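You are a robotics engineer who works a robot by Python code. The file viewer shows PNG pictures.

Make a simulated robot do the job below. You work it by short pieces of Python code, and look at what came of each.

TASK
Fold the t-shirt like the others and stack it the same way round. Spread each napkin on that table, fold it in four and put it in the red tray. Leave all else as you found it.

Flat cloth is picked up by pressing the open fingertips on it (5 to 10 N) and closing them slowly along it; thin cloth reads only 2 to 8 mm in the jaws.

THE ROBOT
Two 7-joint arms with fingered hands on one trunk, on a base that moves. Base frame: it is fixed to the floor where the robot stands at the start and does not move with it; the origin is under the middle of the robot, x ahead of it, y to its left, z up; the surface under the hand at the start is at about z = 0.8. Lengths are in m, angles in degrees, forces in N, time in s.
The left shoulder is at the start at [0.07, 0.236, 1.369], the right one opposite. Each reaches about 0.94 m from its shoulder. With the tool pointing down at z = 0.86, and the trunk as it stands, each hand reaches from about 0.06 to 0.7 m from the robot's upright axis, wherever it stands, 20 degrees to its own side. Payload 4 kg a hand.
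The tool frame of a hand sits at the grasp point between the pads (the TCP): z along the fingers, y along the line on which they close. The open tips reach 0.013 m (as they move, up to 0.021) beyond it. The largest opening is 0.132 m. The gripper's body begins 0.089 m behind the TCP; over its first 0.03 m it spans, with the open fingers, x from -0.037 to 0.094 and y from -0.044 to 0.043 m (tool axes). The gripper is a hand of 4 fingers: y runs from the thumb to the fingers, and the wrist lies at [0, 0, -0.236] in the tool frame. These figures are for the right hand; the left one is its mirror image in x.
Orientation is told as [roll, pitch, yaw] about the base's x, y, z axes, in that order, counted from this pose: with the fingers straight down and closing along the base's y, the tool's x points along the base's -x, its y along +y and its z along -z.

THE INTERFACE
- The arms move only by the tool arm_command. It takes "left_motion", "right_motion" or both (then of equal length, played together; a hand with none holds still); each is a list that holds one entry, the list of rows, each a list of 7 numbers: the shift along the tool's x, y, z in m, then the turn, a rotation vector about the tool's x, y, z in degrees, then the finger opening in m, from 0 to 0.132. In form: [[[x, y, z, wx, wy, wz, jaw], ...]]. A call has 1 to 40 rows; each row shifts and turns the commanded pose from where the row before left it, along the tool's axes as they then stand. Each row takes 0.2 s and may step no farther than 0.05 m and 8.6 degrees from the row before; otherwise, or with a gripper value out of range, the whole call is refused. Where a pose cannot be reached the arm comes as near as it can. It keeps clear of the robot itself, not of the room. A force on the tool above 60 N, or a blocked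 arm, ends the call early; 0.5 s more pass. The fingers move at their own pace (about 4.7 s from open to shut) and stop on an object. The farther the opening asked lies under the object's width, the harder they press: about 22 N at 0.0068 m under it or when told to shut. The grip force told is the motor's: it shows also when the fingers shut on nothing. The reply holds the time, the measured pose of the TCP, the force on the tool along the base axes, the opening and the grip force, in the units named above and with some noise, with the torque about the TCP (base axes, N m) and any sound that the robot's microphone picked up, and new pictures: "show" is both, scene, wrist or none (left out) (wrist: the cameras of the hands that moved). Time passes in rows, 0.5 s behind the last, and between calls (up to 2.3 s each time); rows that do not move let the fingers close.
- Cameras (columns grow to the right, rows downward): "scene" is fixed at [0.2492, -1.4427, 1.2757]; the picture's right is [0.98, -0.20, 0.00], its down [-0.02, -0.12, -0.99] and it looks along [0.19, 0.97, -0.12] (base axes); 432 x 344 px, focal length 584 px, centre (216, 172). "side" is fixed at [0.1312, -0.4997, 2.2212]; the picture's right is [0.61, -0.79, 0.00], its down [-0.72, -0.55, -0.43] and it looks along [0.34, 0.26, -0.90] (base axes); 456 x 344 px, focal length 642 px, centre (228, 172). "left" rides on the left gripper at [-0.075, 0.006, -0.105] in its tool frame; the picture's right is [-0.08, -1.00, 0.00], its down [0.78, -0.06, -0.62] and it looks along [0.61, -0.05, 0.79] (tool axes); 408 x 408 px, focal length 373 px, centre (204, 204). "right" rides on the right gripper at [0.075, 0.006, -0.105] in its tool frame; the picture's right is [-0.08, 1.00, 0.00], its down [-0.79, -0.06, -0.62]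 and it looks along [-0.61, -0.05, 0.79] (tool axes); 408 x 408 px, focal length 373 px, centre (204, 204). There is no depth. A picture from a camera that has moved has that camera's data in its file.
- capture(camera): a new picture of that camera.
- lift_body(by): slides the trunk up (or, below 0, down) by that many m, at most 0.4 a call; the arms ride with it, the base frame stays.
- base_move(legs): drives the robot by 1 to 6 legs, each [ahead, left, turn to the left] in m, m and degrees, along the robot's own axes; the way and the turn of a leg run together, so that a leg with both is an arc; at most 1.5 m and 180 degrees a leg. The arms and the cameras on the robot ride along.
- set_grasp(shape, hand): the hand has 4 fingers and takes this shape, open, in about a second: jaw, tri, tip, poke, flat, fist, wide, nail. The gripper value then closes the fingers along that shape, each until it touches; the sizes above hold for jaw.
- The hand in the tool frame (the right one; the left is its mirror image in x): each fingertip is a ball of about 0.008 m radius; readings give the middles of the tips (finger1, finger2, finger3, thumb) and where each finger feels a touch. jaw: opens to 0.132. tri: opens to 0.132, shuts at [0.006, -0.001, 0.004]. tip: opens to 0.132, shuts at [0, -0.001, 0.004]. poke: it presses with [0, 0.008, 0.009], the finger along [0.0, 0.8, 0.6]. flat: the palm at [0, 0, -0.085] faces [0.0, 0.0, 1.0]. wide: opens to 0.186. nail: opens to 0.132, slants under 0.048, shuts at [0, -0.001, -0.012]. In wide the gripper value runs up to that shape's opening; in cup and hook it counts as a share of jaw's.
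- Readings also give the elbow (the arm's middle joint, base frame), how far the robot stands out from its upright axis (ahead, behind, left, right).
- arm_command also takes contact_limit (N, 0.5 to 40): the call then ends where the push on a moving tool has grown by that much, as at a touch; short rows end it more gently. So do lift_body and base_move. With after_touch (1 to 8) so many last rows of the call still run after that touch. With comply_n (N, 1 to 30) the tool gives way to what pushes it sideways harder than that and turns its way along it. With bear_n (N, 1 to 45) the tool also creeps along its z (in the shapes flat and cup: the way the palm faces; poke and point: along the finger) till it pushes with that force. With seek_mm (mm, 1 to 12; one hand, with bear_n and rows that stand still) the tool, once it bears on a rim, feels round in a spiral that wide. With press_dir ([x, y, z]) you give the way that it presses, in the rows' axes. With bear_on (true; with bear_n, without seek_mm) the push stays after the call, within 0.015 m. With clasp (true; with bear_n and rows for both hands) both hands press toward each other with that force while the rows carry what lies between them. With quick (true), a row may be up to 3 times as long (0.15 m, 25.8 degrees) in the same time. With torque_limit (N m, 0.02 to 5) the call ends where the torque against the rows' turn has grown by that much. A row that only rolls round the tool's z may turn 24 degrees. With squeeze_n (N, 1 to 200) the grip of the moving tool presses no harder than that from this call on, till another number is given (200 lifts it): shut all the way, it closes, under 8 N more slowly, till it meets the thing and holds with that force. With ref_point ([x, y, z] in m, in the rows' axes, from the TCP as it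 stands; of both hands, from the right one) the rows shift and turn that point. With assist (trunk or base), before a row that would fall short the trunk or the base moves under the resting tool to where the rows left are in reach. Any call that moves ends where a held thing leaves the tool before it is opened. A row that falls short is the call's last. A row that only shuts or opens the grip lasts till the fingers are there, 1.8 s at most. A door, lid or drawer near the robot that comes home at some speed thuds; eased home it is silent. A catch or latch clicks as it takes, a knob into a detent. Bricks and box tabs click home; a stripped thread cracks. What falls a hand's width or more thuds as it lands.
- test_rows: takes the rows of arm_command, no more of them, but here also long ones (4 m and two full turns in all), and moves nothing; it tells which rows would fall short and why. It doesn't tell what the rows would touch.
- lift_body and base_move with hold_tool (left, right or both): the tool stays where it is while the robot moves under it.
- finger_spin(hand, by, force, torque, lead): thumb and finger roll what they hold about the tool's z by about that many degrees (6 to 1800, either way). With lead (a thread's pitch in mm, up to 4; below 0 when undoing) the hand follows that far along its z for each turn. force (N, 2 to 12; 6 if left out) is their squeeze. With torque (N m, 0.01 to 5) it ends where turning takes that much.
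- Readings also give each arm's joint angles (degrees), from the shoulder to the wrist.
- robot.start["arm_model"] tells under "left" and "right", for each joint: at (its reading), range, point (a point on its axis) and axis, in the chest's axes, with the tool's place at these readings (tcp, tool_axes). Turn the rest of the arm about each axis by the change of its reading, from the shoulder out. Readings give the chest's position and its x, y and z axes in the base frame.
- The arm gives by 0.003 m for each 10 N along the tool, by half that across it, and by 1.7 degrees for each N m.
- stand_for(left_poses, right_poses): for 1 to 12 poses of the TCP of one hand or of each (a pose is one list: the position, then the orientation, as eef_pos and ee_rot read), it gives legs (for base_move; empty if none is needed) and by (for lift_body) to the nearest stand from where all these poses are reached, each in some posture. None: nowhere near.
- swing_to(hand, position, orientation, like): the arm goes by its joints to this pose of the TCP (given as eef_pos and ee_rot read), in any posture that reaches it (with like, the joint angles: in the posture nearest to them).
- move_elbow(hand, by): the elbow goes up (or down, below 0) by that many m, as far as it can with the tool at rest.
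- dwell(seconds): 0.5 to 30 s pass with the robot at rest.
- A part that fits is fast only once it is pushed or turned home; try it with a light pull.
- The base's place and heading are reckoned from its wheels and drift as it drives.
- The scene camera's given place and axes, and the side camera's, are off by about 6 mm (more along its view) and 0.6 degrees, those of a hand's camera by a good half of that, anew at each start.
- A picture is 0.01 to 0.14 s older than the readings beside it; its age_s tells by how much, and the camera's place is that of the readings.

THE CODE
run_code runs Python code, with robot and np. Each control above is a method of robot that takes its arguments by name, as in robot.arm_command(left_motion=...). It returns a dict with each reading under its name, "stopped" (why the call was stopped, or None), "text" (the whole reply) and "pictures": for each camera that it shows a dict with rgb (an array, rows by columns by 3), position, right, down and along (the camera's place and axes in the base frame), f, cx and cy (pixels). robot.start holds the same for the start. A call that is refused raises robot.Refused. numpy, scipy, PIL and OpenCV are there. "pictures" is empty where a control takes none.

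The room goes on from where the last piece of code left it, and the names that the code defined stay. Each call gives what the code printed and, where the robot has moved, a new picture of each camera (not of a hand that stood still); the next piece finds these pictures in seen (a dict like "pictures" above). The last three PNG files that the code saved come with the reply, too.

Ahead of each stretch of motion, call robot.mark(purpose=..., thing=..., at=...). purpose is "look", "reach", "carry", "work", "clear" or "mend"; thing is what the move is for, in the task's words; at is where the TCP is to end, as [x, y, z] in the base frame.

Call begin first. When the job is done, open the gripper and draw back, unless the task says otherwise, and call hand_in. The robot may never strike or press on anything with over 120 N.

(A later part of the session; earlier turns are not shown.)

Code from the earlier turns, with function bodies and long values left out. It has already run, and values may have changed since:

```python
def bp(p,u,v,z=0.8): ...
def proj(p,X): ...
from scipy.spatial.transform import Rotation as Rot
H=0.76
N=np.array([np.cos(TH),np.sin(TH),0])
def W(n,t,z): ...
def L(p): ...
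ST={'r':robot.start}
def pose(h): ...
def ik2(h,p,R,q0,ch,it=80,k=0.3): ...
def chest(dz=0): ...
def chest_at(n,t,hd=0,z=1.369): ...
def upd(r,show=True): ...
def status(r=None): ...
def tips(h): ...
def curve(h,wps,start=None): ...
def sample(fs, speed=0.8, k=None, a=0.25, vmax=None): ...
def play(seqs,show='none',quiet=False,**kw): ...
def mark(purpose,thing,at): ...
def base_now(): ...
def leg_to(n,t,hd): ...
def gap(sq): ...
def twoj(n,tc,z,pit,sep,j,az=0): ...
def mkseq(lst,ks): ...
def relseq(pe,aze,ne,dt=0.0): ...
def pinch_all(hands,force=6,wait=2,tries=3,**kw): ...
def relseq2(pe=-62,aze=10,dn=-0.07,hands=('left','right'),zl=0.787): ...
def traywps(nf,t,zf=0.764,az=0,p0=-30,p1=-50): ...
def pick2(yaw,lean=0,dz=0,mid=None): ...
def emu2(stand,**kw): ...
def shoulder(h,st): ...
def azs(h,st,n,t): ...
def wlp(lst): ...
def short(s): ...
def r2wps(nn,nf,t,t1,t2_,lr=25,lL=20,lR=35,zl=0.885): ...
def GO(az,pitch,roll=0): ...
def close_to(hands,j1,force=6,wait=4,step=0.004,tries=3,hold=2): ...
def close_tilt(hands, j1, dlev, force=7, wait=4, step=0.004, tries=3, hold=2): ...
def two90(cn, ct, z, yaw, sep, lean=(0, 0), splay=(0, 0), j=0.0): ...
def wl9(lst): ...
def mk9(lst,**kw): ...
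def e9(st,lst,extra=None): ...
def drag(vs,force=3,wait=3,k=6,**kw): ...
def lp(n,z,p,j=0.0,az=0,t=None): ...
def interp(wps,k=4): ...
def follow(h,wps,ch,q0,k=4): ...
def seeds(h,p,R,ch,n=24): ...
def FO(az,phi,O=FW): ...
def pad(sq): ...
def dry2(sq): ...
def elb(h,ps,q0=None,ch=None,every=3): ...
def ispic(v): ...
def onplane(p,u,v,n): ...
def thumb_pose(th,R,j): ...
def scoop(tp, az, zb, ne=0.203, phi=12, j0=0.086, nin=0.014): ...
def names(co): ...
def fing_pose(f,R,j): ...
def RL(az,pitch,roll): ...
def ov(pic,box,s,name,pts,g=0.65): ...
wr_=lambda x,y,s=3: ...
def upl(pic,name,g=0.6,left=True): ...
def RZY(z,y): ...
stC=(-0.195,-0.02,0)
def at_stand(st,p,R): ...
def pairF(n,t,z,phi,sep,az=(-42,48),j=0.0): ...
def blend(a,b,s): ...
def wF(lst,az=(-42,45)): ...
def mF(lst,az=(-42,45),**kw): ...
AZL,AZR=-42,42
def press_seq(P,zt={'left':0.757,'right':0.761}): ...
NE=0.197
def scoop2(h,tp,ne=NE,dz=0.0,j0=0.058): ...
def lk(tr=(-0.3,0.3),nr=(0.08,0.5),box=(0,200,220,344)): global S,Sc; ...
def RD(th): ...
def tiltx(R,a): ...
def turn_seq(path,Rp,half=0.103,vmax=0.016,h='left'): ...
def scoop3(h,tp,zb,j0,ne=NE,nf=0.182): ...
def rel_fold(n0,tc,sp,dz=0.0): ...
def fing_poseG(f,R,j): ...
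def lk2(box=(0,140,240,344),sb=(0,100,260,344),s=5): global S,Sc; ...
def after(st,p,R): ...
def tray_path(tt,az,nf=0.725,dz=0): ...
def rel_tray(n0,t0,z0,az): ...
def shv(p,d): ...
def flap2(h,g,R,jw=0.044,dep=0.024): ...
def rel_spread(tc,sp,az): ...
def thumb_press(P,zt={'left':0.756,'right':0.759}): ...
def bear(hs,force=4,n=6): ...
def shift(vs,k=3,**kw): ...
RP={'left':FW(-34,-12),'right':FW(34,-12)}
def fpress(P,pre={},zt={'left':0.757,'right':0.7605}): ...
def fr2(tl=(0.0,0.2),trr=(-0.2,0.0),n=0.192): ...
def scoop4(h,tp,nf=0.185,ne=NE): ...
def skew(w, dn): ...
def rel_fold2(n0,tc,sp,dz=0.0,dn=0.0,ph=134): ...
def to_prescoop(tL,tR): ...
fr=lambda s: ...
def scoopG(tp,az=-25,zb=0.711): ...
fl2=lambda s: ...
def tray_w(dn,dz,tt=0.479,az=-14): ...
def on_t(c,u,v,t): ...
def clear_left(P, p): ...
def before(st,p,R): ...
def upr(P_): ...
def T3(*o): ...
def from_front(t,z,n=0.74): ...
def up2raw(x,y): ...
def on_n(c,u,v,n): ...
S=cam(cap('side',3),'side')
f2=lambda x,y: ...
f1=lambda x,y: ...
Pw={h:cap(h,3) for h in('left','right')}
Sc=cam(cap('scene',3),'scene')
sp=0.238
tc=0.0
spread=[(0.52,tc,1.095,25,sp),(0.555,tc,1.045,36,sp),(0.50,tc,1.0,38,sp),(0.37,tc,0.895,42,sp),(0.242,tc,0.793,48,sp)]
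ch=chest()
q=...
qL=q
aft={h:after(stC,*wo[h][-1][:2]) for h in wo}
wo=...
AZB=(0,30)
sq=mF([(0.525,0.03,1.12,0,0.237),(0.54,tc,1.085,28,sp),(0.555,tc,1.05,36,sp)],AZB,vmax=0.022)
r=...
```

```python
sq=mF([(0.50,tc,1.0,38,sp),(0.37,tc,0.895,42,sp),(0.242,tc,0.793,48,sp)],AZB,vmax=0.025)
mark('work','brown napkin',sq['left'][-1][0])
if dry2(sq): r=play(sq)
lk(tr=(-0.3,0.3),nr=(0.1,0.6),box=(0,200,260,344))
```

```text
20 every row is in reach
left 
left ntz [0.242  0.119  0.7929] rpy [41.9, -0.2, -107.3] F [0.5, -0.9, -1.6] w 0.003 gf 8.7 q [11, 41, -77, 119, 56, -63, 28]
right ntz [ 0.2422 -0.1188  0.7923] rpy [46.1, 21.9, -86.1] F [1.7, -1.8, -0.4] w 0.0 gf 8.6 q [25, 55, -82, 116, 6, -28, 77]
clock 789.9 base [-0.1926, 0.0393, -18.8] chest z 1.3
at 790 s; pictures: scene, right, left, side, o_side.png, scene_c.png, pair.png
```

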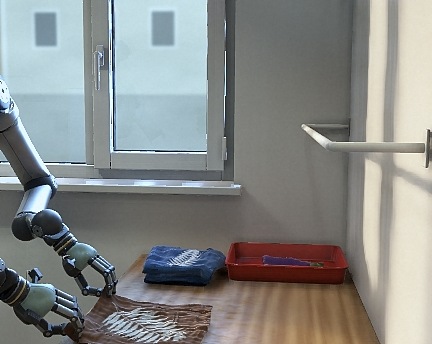

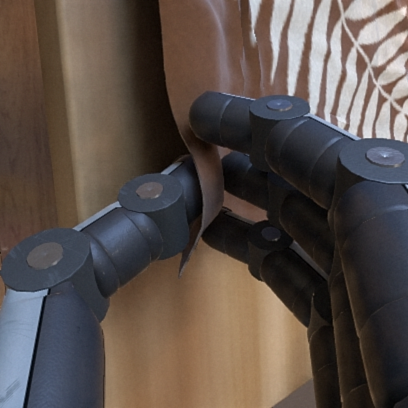

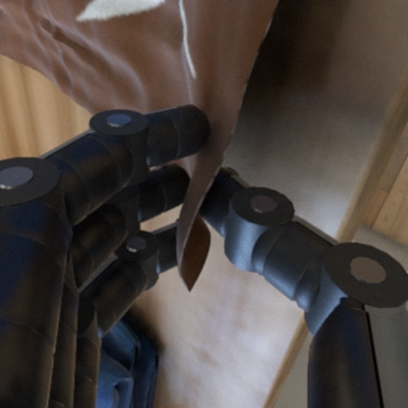

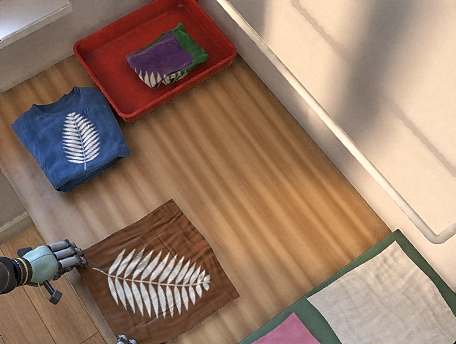

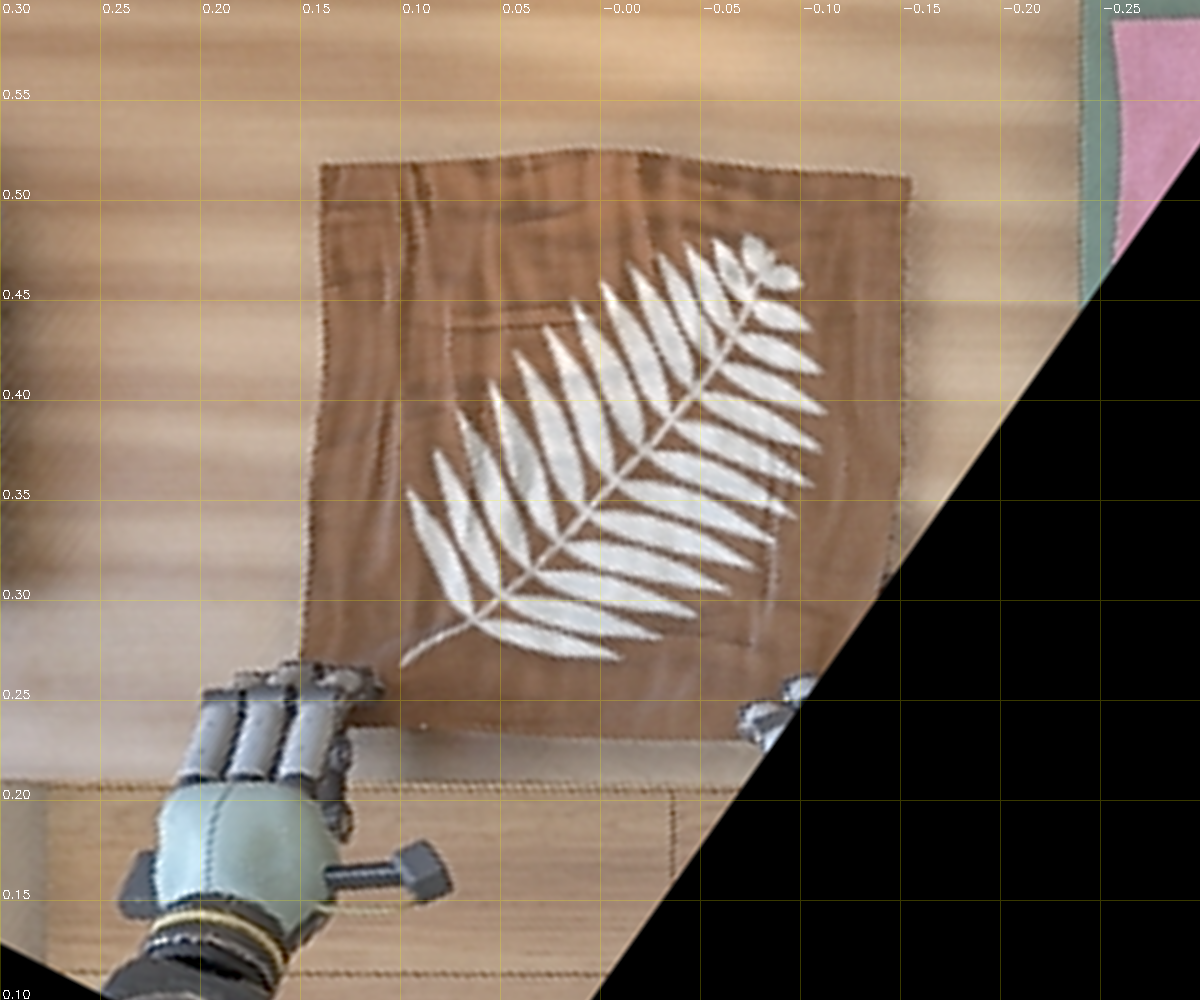

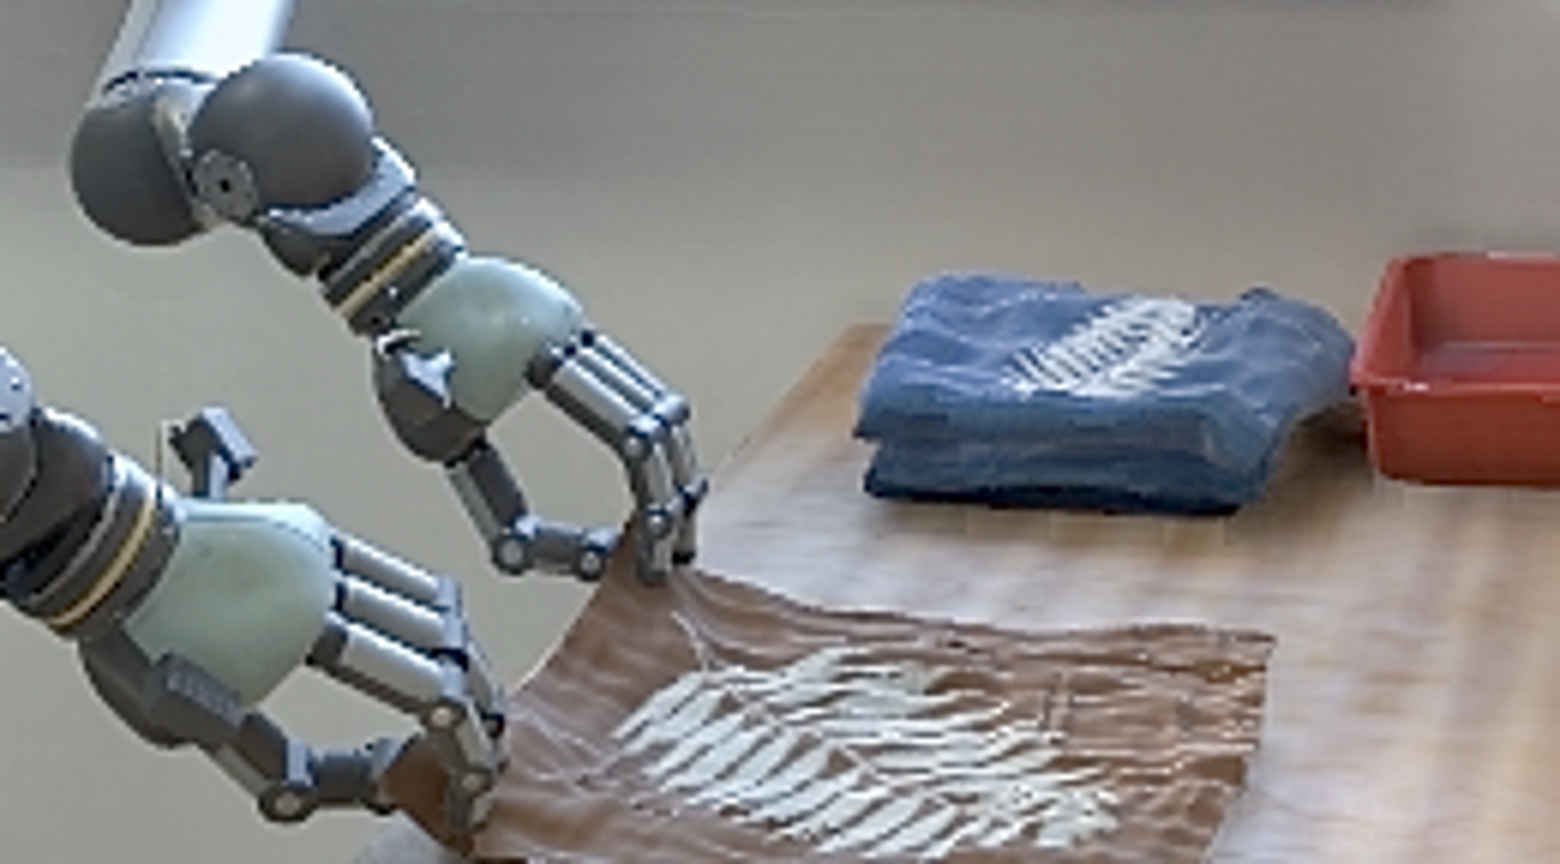

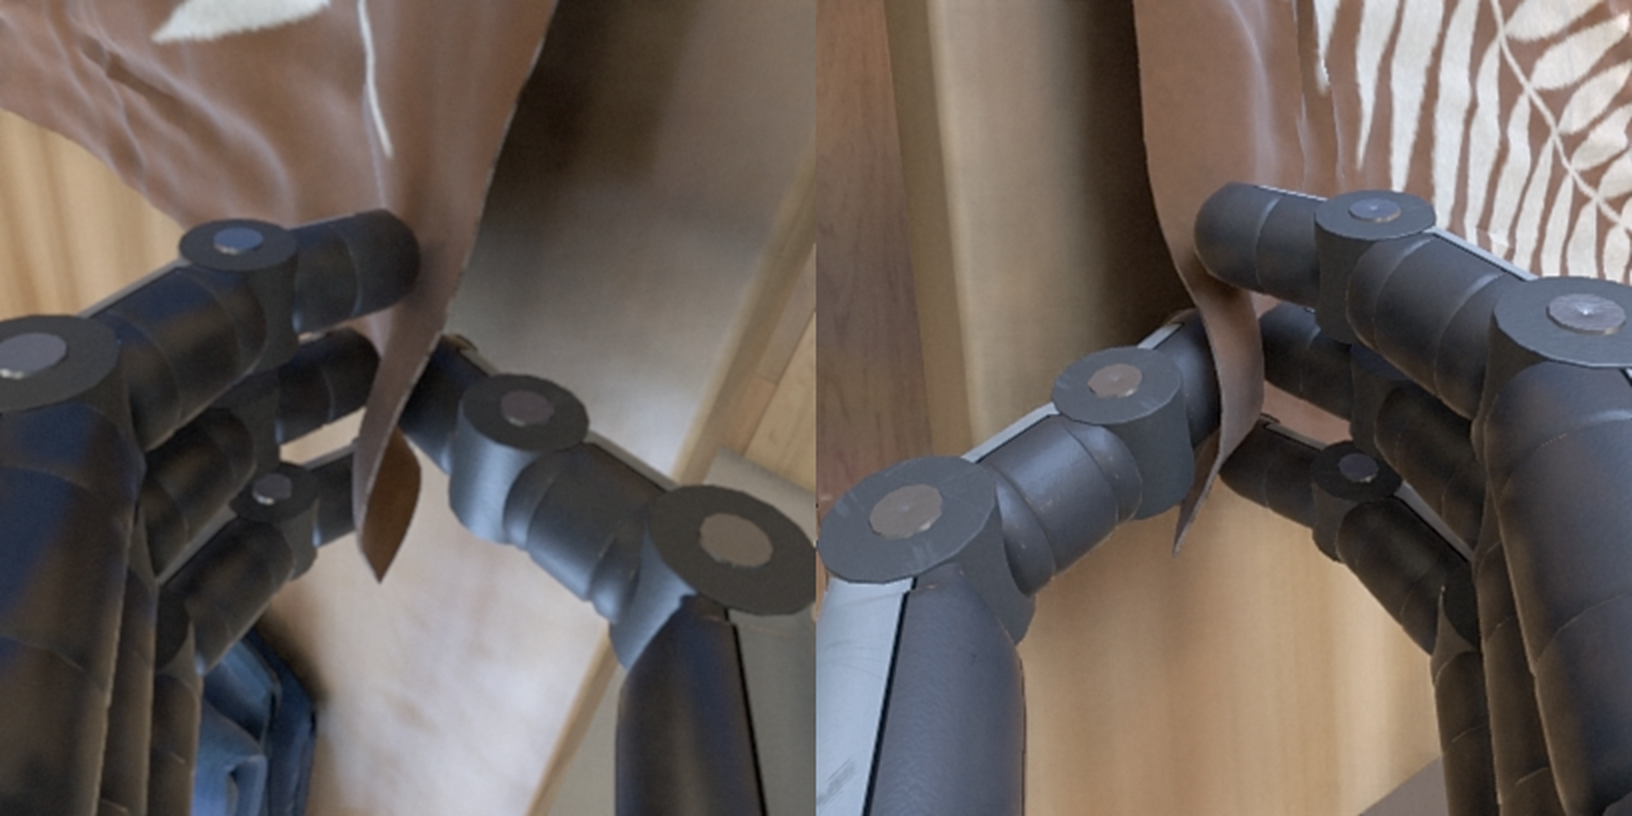

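```python
print({h:Rot.from_matrix(RP[h]).as_euler('xyz',degrees=True).round() for h in RP},H)
print('left edge',[L(bp(Pw['left'],x/2,y/2,0.756)).round(3) for x,y in [(525,816),(670,480),(810,140)]])
print('right edge',[L(bp(Pw['right'],(x-816)/2,y/2,0.759)).round(3) for x,y in [(930,0),(968,420)]])
p,R=pose('left');print((proj(S,tips('left')[0])),(proj(Sc,tips('left')[0])-[0,200])*6)
```

```text
{'left': array([102.,   0.,  39.]), 'right': array([102.,   0., 107.])} 0.76
left edge [array([0.207, 0.291, 0.756]), array([0.204, 0.141, 0.756]), array([0.203, 0.075, 0.756])]
right edge [array([ 0.211, -0.054,  0.759]), array([ 0.209, -0.125,  0.759])]
[ 82.7598 269.85  ] [628.8761 570.3357]
at 790 s; pictures: none, as the robot has not moved
```

```python
sq=rel_spread(tc,sp,AZB)
mark('clear','brown napkin',sq['left'][-1][0])
if dry2(sq): r=play(sq)
lk(tr=(-0.3,0.3),nr=(0.1,0.6),box=(0,200,260,344))
```

```text
14 every row is in reach
left 
left ntz [0.1552 0.118  0.7875] rpy [65.8, -9.0, -126.0] F [1.3, -0.9, -2.4] w 0.0502 gf 0.1 q [2, 52, -91, 113, 60, -12, 38]
right ntz [ 0.1554 -0.1189  0.787 ] rpy [68.6, 14.9, -73.9] F [1.3, -2.9, -1.2] w 0.0495 gf 0.1 q [7, 54, -88, 111, 40, -2, 46]
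clock 793.3 base [-0.1926, 0.0393, -18.8] chest z 1.3012
at 793 s; pictures: scene, right, left, side, o_side.png, scene_c.png, pair.png
```

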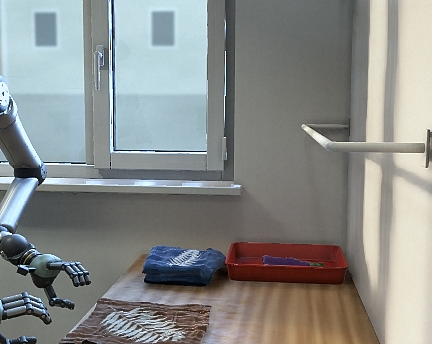

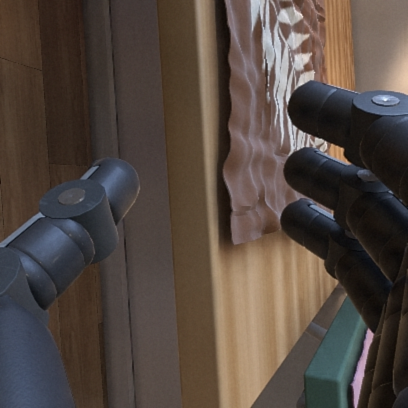

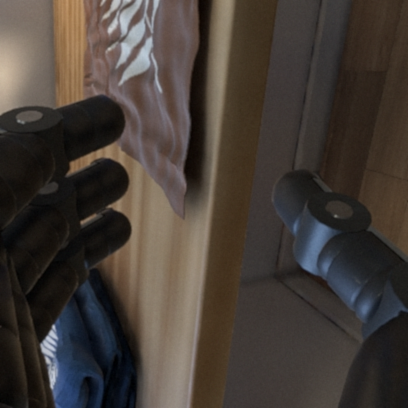

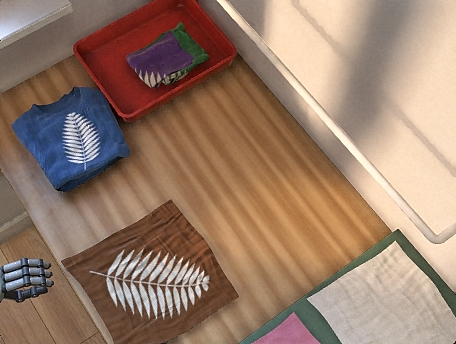

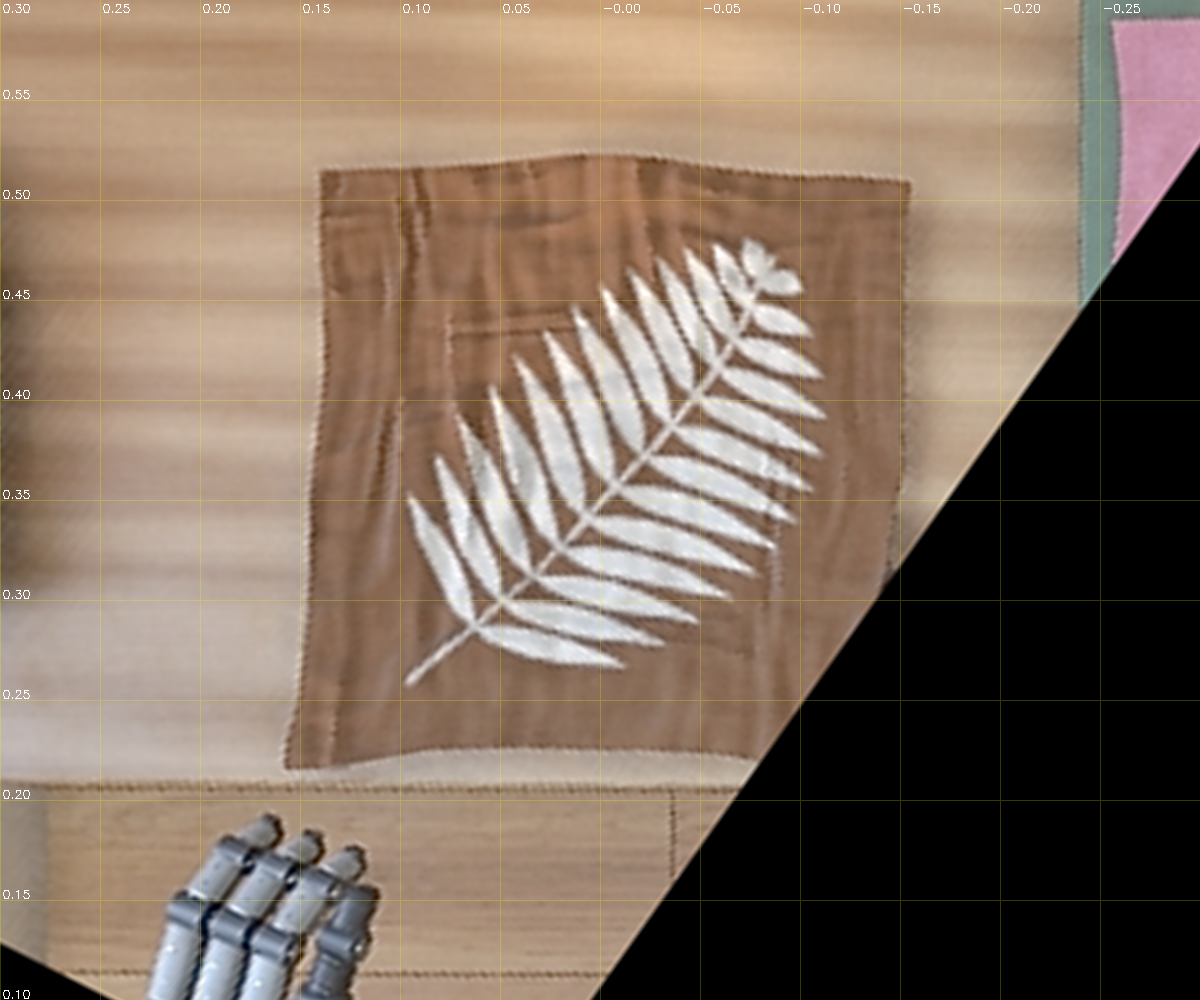

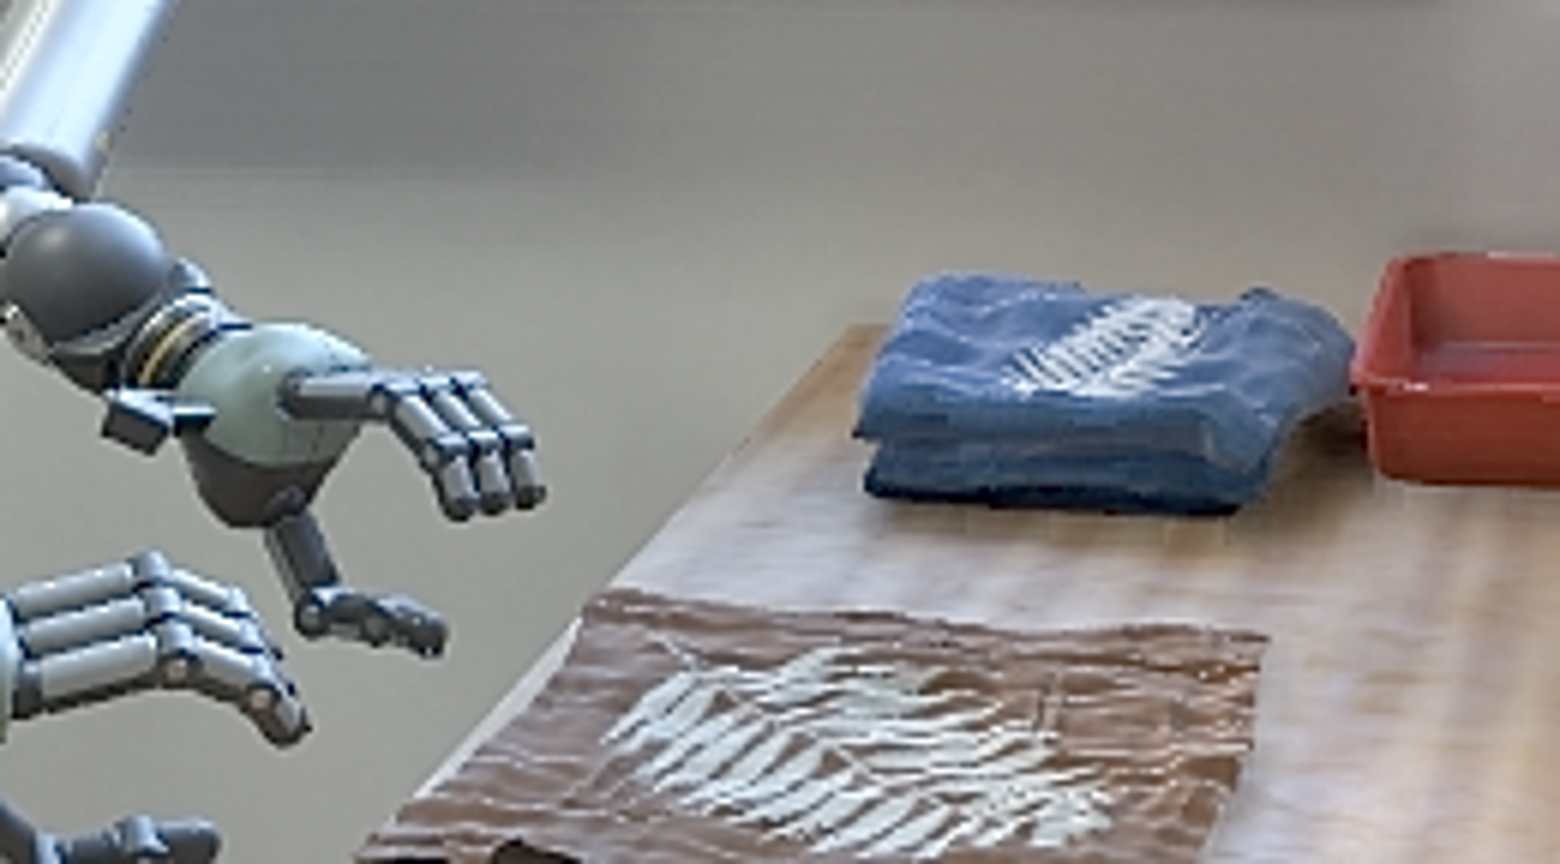

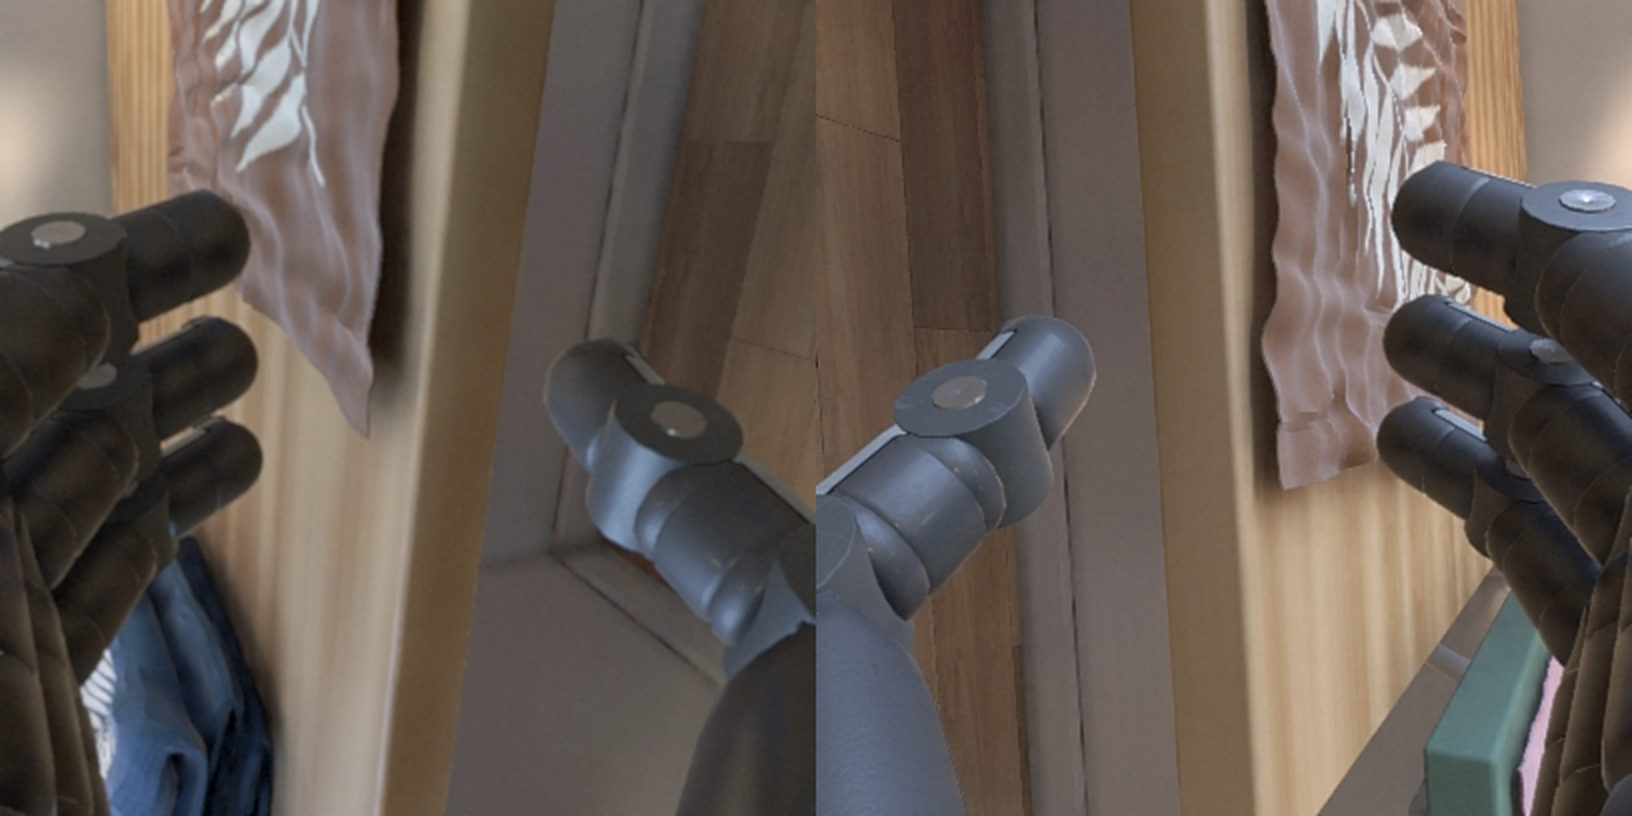

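```python
print('L corner',L(bp(Pw['left'],184,219,0.760)).round(3),'edge',[L(bp(Pw['left'],x/2,y/2,0.764)).round(3) for x,y in [(372,350),(385,150),(398,30)]])
print('R corner',L(bp(Pw['right'],(1283-816)/2,490/2,0.763)).round(3),'edge',[L(bp(Pw['right'],(x-816)/2,y/2,0.766)).round(3) for x,y in [(1263,345),(1275,150)]])
print('table edge',[L(bp(Pw['left'],x/2,y/2,0.753)).round(3) for x,y in [(383,800),(458,50)]],[L(bp(Pw['right'],(x-816)/2,y/2,0.756)).round(3) for x,y in [(1252,800),(1205,50)]])
print('lower',[L(bp(Pw['left'],x/2,y/2,0.7335)).round(3) for x,y in [(445,800),(548,50)]],[L(bp(Pw['right'],(x-816)/2,y/2,0.7365)).round(3) for x,y in [(1177,800),(1133,50)]])
print(NE,AZL,AZR)
for x in tips('left'): print(L(x).round(3),L(bp(S,*proj(S,x),H)).round(3))
sq=fpress({'left':(0.25,0.112),'right':(0.25,-0.112)});dry2(sq)
for h in sq:
    p,R,j=sq[h][-1];print(h,[L(p+R@np.array(v)).round(3) for v in[(0.023,j/2+.008,.005),(0,j/2+.008,.005),(-0.023,j/2+.008,.005),(0,-j/2-.01,.004)]])
```

```text
L corner [0.227 0.157 0.76 ] edge [array([0.219, 0.129, 0.764]), array([0.219, 0.079, 0.764]), array([0.216, 0.053, 0.764])]
R corner [ 0.227 -0.151  0.763] edge [array([ 0.214, -0.112,  0.766]), array([ 0.229, -0.059,  0.766])]
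table edge [array([0.213, 0.277, 0.753]), array([0.207, 0.057, 0.753])] [array([ 0.211, -0.23 ,  0.756]), array([ 0.211, -0.036,  0.756])]
lower [array([0.207, 0.279, 0.734]), array([0.199, 0.055, 0.734])] [array([ 0.205, -0.231,  0.736]), array([ 0.208, -0.032,  0.736])]
0.197 -42 42
[0.166 0.094 0.819] [0.162 0.116 0.76 ]
[0.174 0.116 0.815] [0.171 0.138 0.76 ]
[0.181 0.137 0.811] [0.178 0.158 0.76 ]
[0.143 0.117 0.754] [0.143 0.114 0.76 ]
14 every row is in reach
left 
left [array([0.263, 0.131, 0.77 ]), array([0.25 , 0.112, 0.77 ]), array([0.237, 0.093, 0.77 ]), array([0.237, 0.121, 0.7  ])]
right [array([ 0.237, -0.093,  0.774]), array([ 0.25 , -0.112,  0.774]), array([ 0.263, -0.131,  0.774]), array([ 0.237, -0.121,  0.703])]
at 793 s; pictures: scene, side
```

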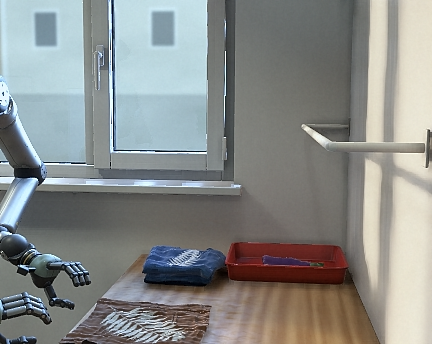

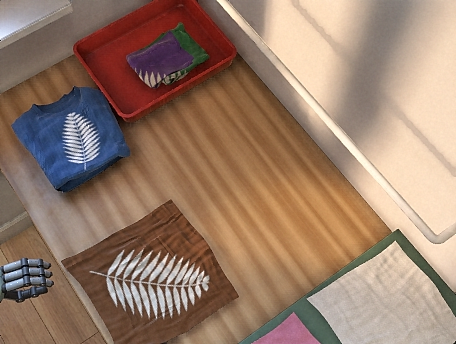

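```python
sq=fpress({'left':(0.253,0.114),'right':(0.253,-0.114)})
mark('reach','brown napkin',sq['left'][-1][0])
r=play(sq)
r=bear(['left','right'],3.5,5)
status(r)
for h in('left','right'):print(h,[L(x).round(3) for x in tips(h)])
lk(tr=(-0.3,0.3),nr=(0.1,0.6),box=(0,200,260,344))
```

```text
left ntz [0.2426 0.1213 0.7361] rpy [77.7, 0.0, -141.2] F [1.9, -0.9, -2.6] w 0.0545 gf 0.1 q [12, 46, -90, 86, 50, 10, 47]
right ntz [ 0.2433 -0.1211  0.7404] rpy [77.8, -0.2, -73.6] F [1.1, -3.3, -1.4] w 0.0528 gf 0.2 q [11, 41, -86, 87, 45, 8, 40]
clock 796.6 base [-0.1926, 0.0393, -18.8] chest z 1.3003
left ntz [0.2428 0.1219 0.7286] rpy [78.1, 0.0, -141.1] F [0.9, 0.5, 3.2] w 0.0564 gf 0.1 q [11, 45, -89, 83, 51, 11, 47]
right ntz [ 0.2431 -0.1214  0.7326] rpy [78.0, -0.1, -73.2] F [0.7, -3.7, 2.0] w 0.0545 gf 0.0 q [11, 40, -86, 85, 45, 9, 41]
clock 798.1 base [-0.1926, 0.0393, -18.8] chest z 1.3005
left ntz [0.2428 0.1219 0.7286] rpy [78.1, 0.0, -141.1] F [0.9, 0.5, 3.2] w 0.0564 gf 0.1 q [11, 45, -89, 83, 51, 11, 47]
right ntz [ 0.2431 -0.1214  0.7326] rpy [78.0, -0.1, -73.2] F [0.7, -3.7, 2.0] w 0.0545 gf 0.0 q [11, 40, -86, 85, 45, 9, 41]
clock 798.1 base [-0.1926, 0.0393, -18.8] chest z 1.3005
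left [array([0.241, 0.095, 0.764]), array([0.253, 0.114, 0.764]), array([0.267, 0.133, 0.764]), array([0.239, 0.124, 0.691])]
right [array([ 0.241, -0.095,  0.767]), array([ 0.253, -0.114,  0.767]), array([ 0.267, -0.133,  0.766]), array([ 0.241, -0.123,  0.696])]
at 798 s; pictures: scene, right, left, side, o_side.png, scene_c.png, pair.png
```

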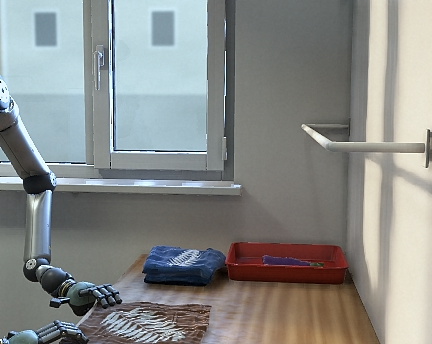

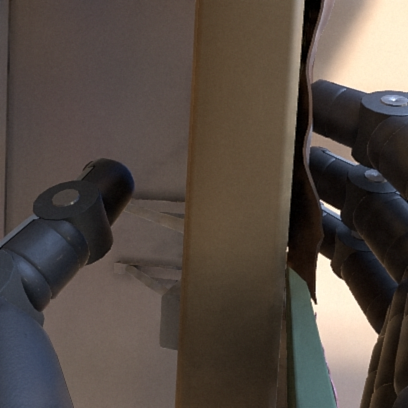

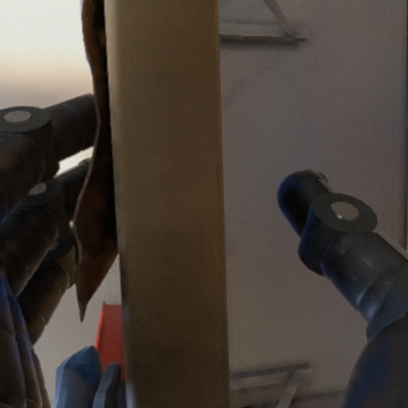

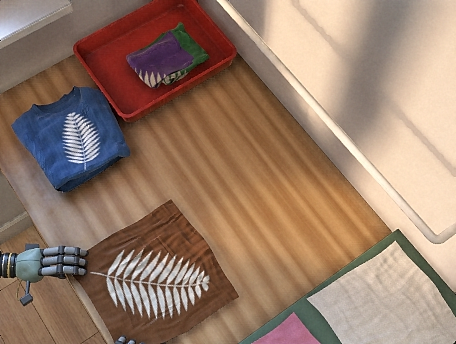

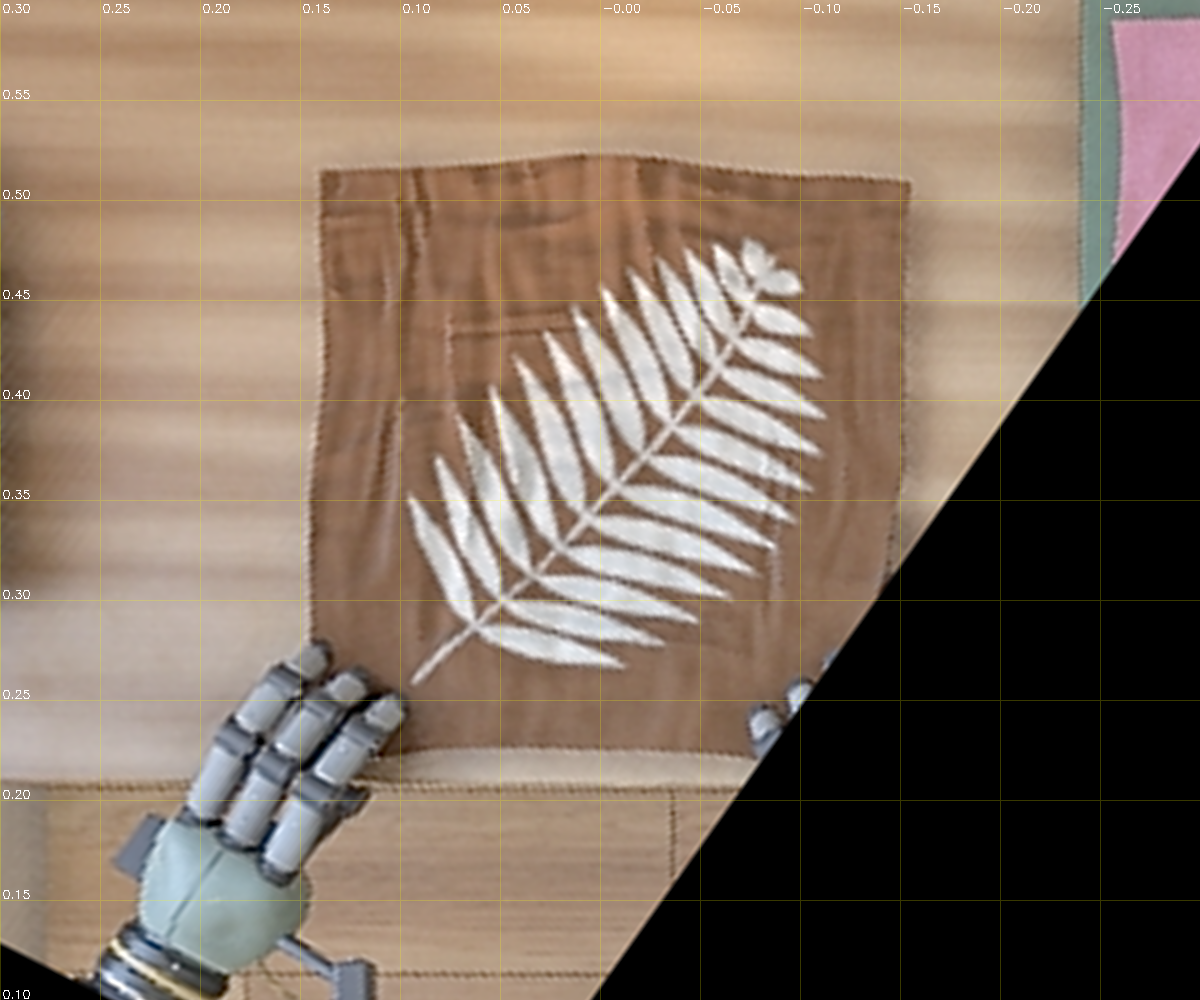

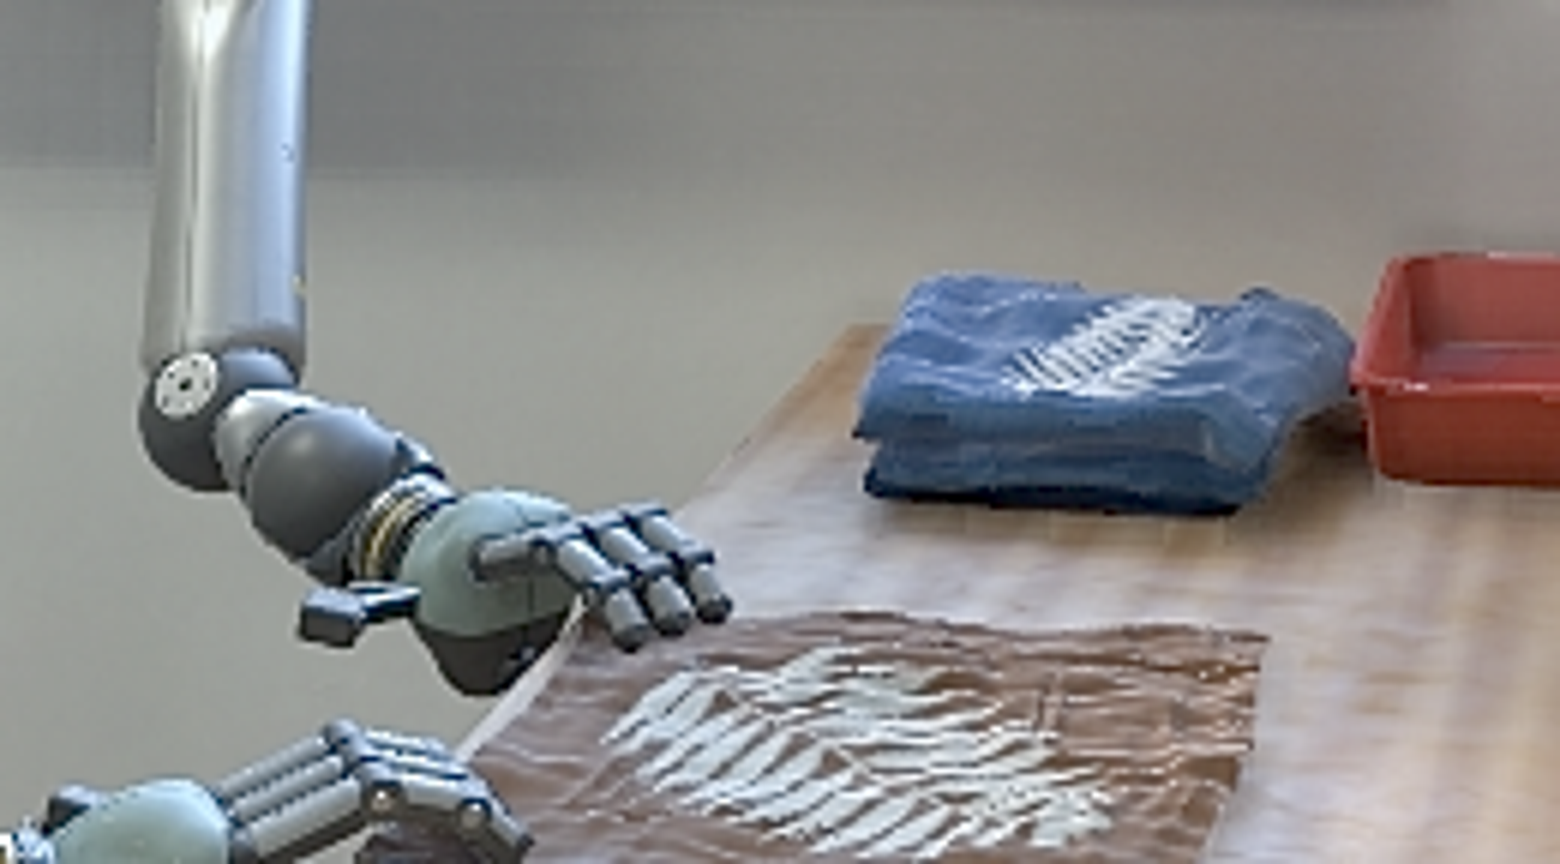

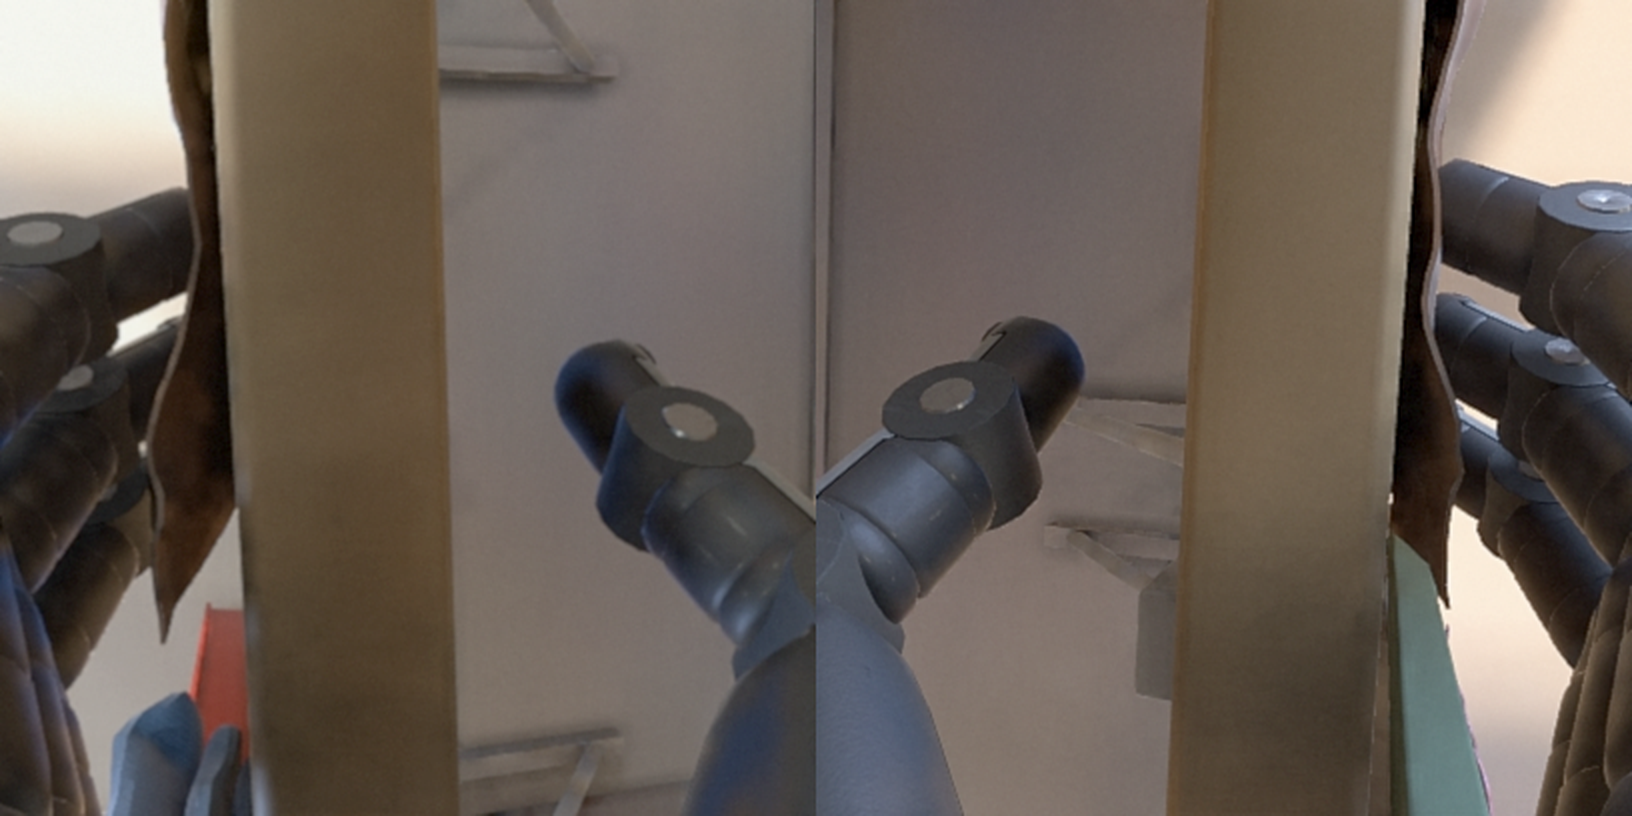

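```python
mark('work','brown napkin',pose('left')[0]-0.045*N)
r=drag({'left':-0.045*N,'right':-0.045*N},force=3.5,wait=1,k=6)
for h in('left','right'):print(h,[L(x).round(3) for x in tips(h)])
lk(tr=(-0.3,0.3),nr=(0.1,0.6),box=(0,200,260,344));fr2()
```

```text
left ntz [0.1991 0.1215 0.7303] rpy [78.1, 0.1, -141.1] F [3.4, -1.2, 4.6] w 0.0535 gf 0.0 q [7, 46, -90, 86, 54, 12, 44]
right ntz [ 0.1989 -0.1209  0.7328] rpy [78.1, -0.3, -73.2] F [2.1, -3.6, 3.4] w 0.0528 gf 0.1 q [7, 41, -87, 88, 48, 10, 38]
clock 800.0 base [-0.1926, 0.0393, -18.8] chest z 1.3004
left [array([0.196, 0.096, 0.76 ]), array([0.21 , 0.115, 0.763]), array([0.223, 0.133, 0.764]), array([0.195, 0.124, 0.693])]
right [array([ 0.195, -0.095,  0.764]), array([ 0.21 , -0.113,  0.767]), array([ 0.223, -0.132,  0.767]), array([ 0.197, -0.123,  0.696])]
at 801 s; pictures: scene, right, left, side, scene_c.png, pair.png, o2.png
```

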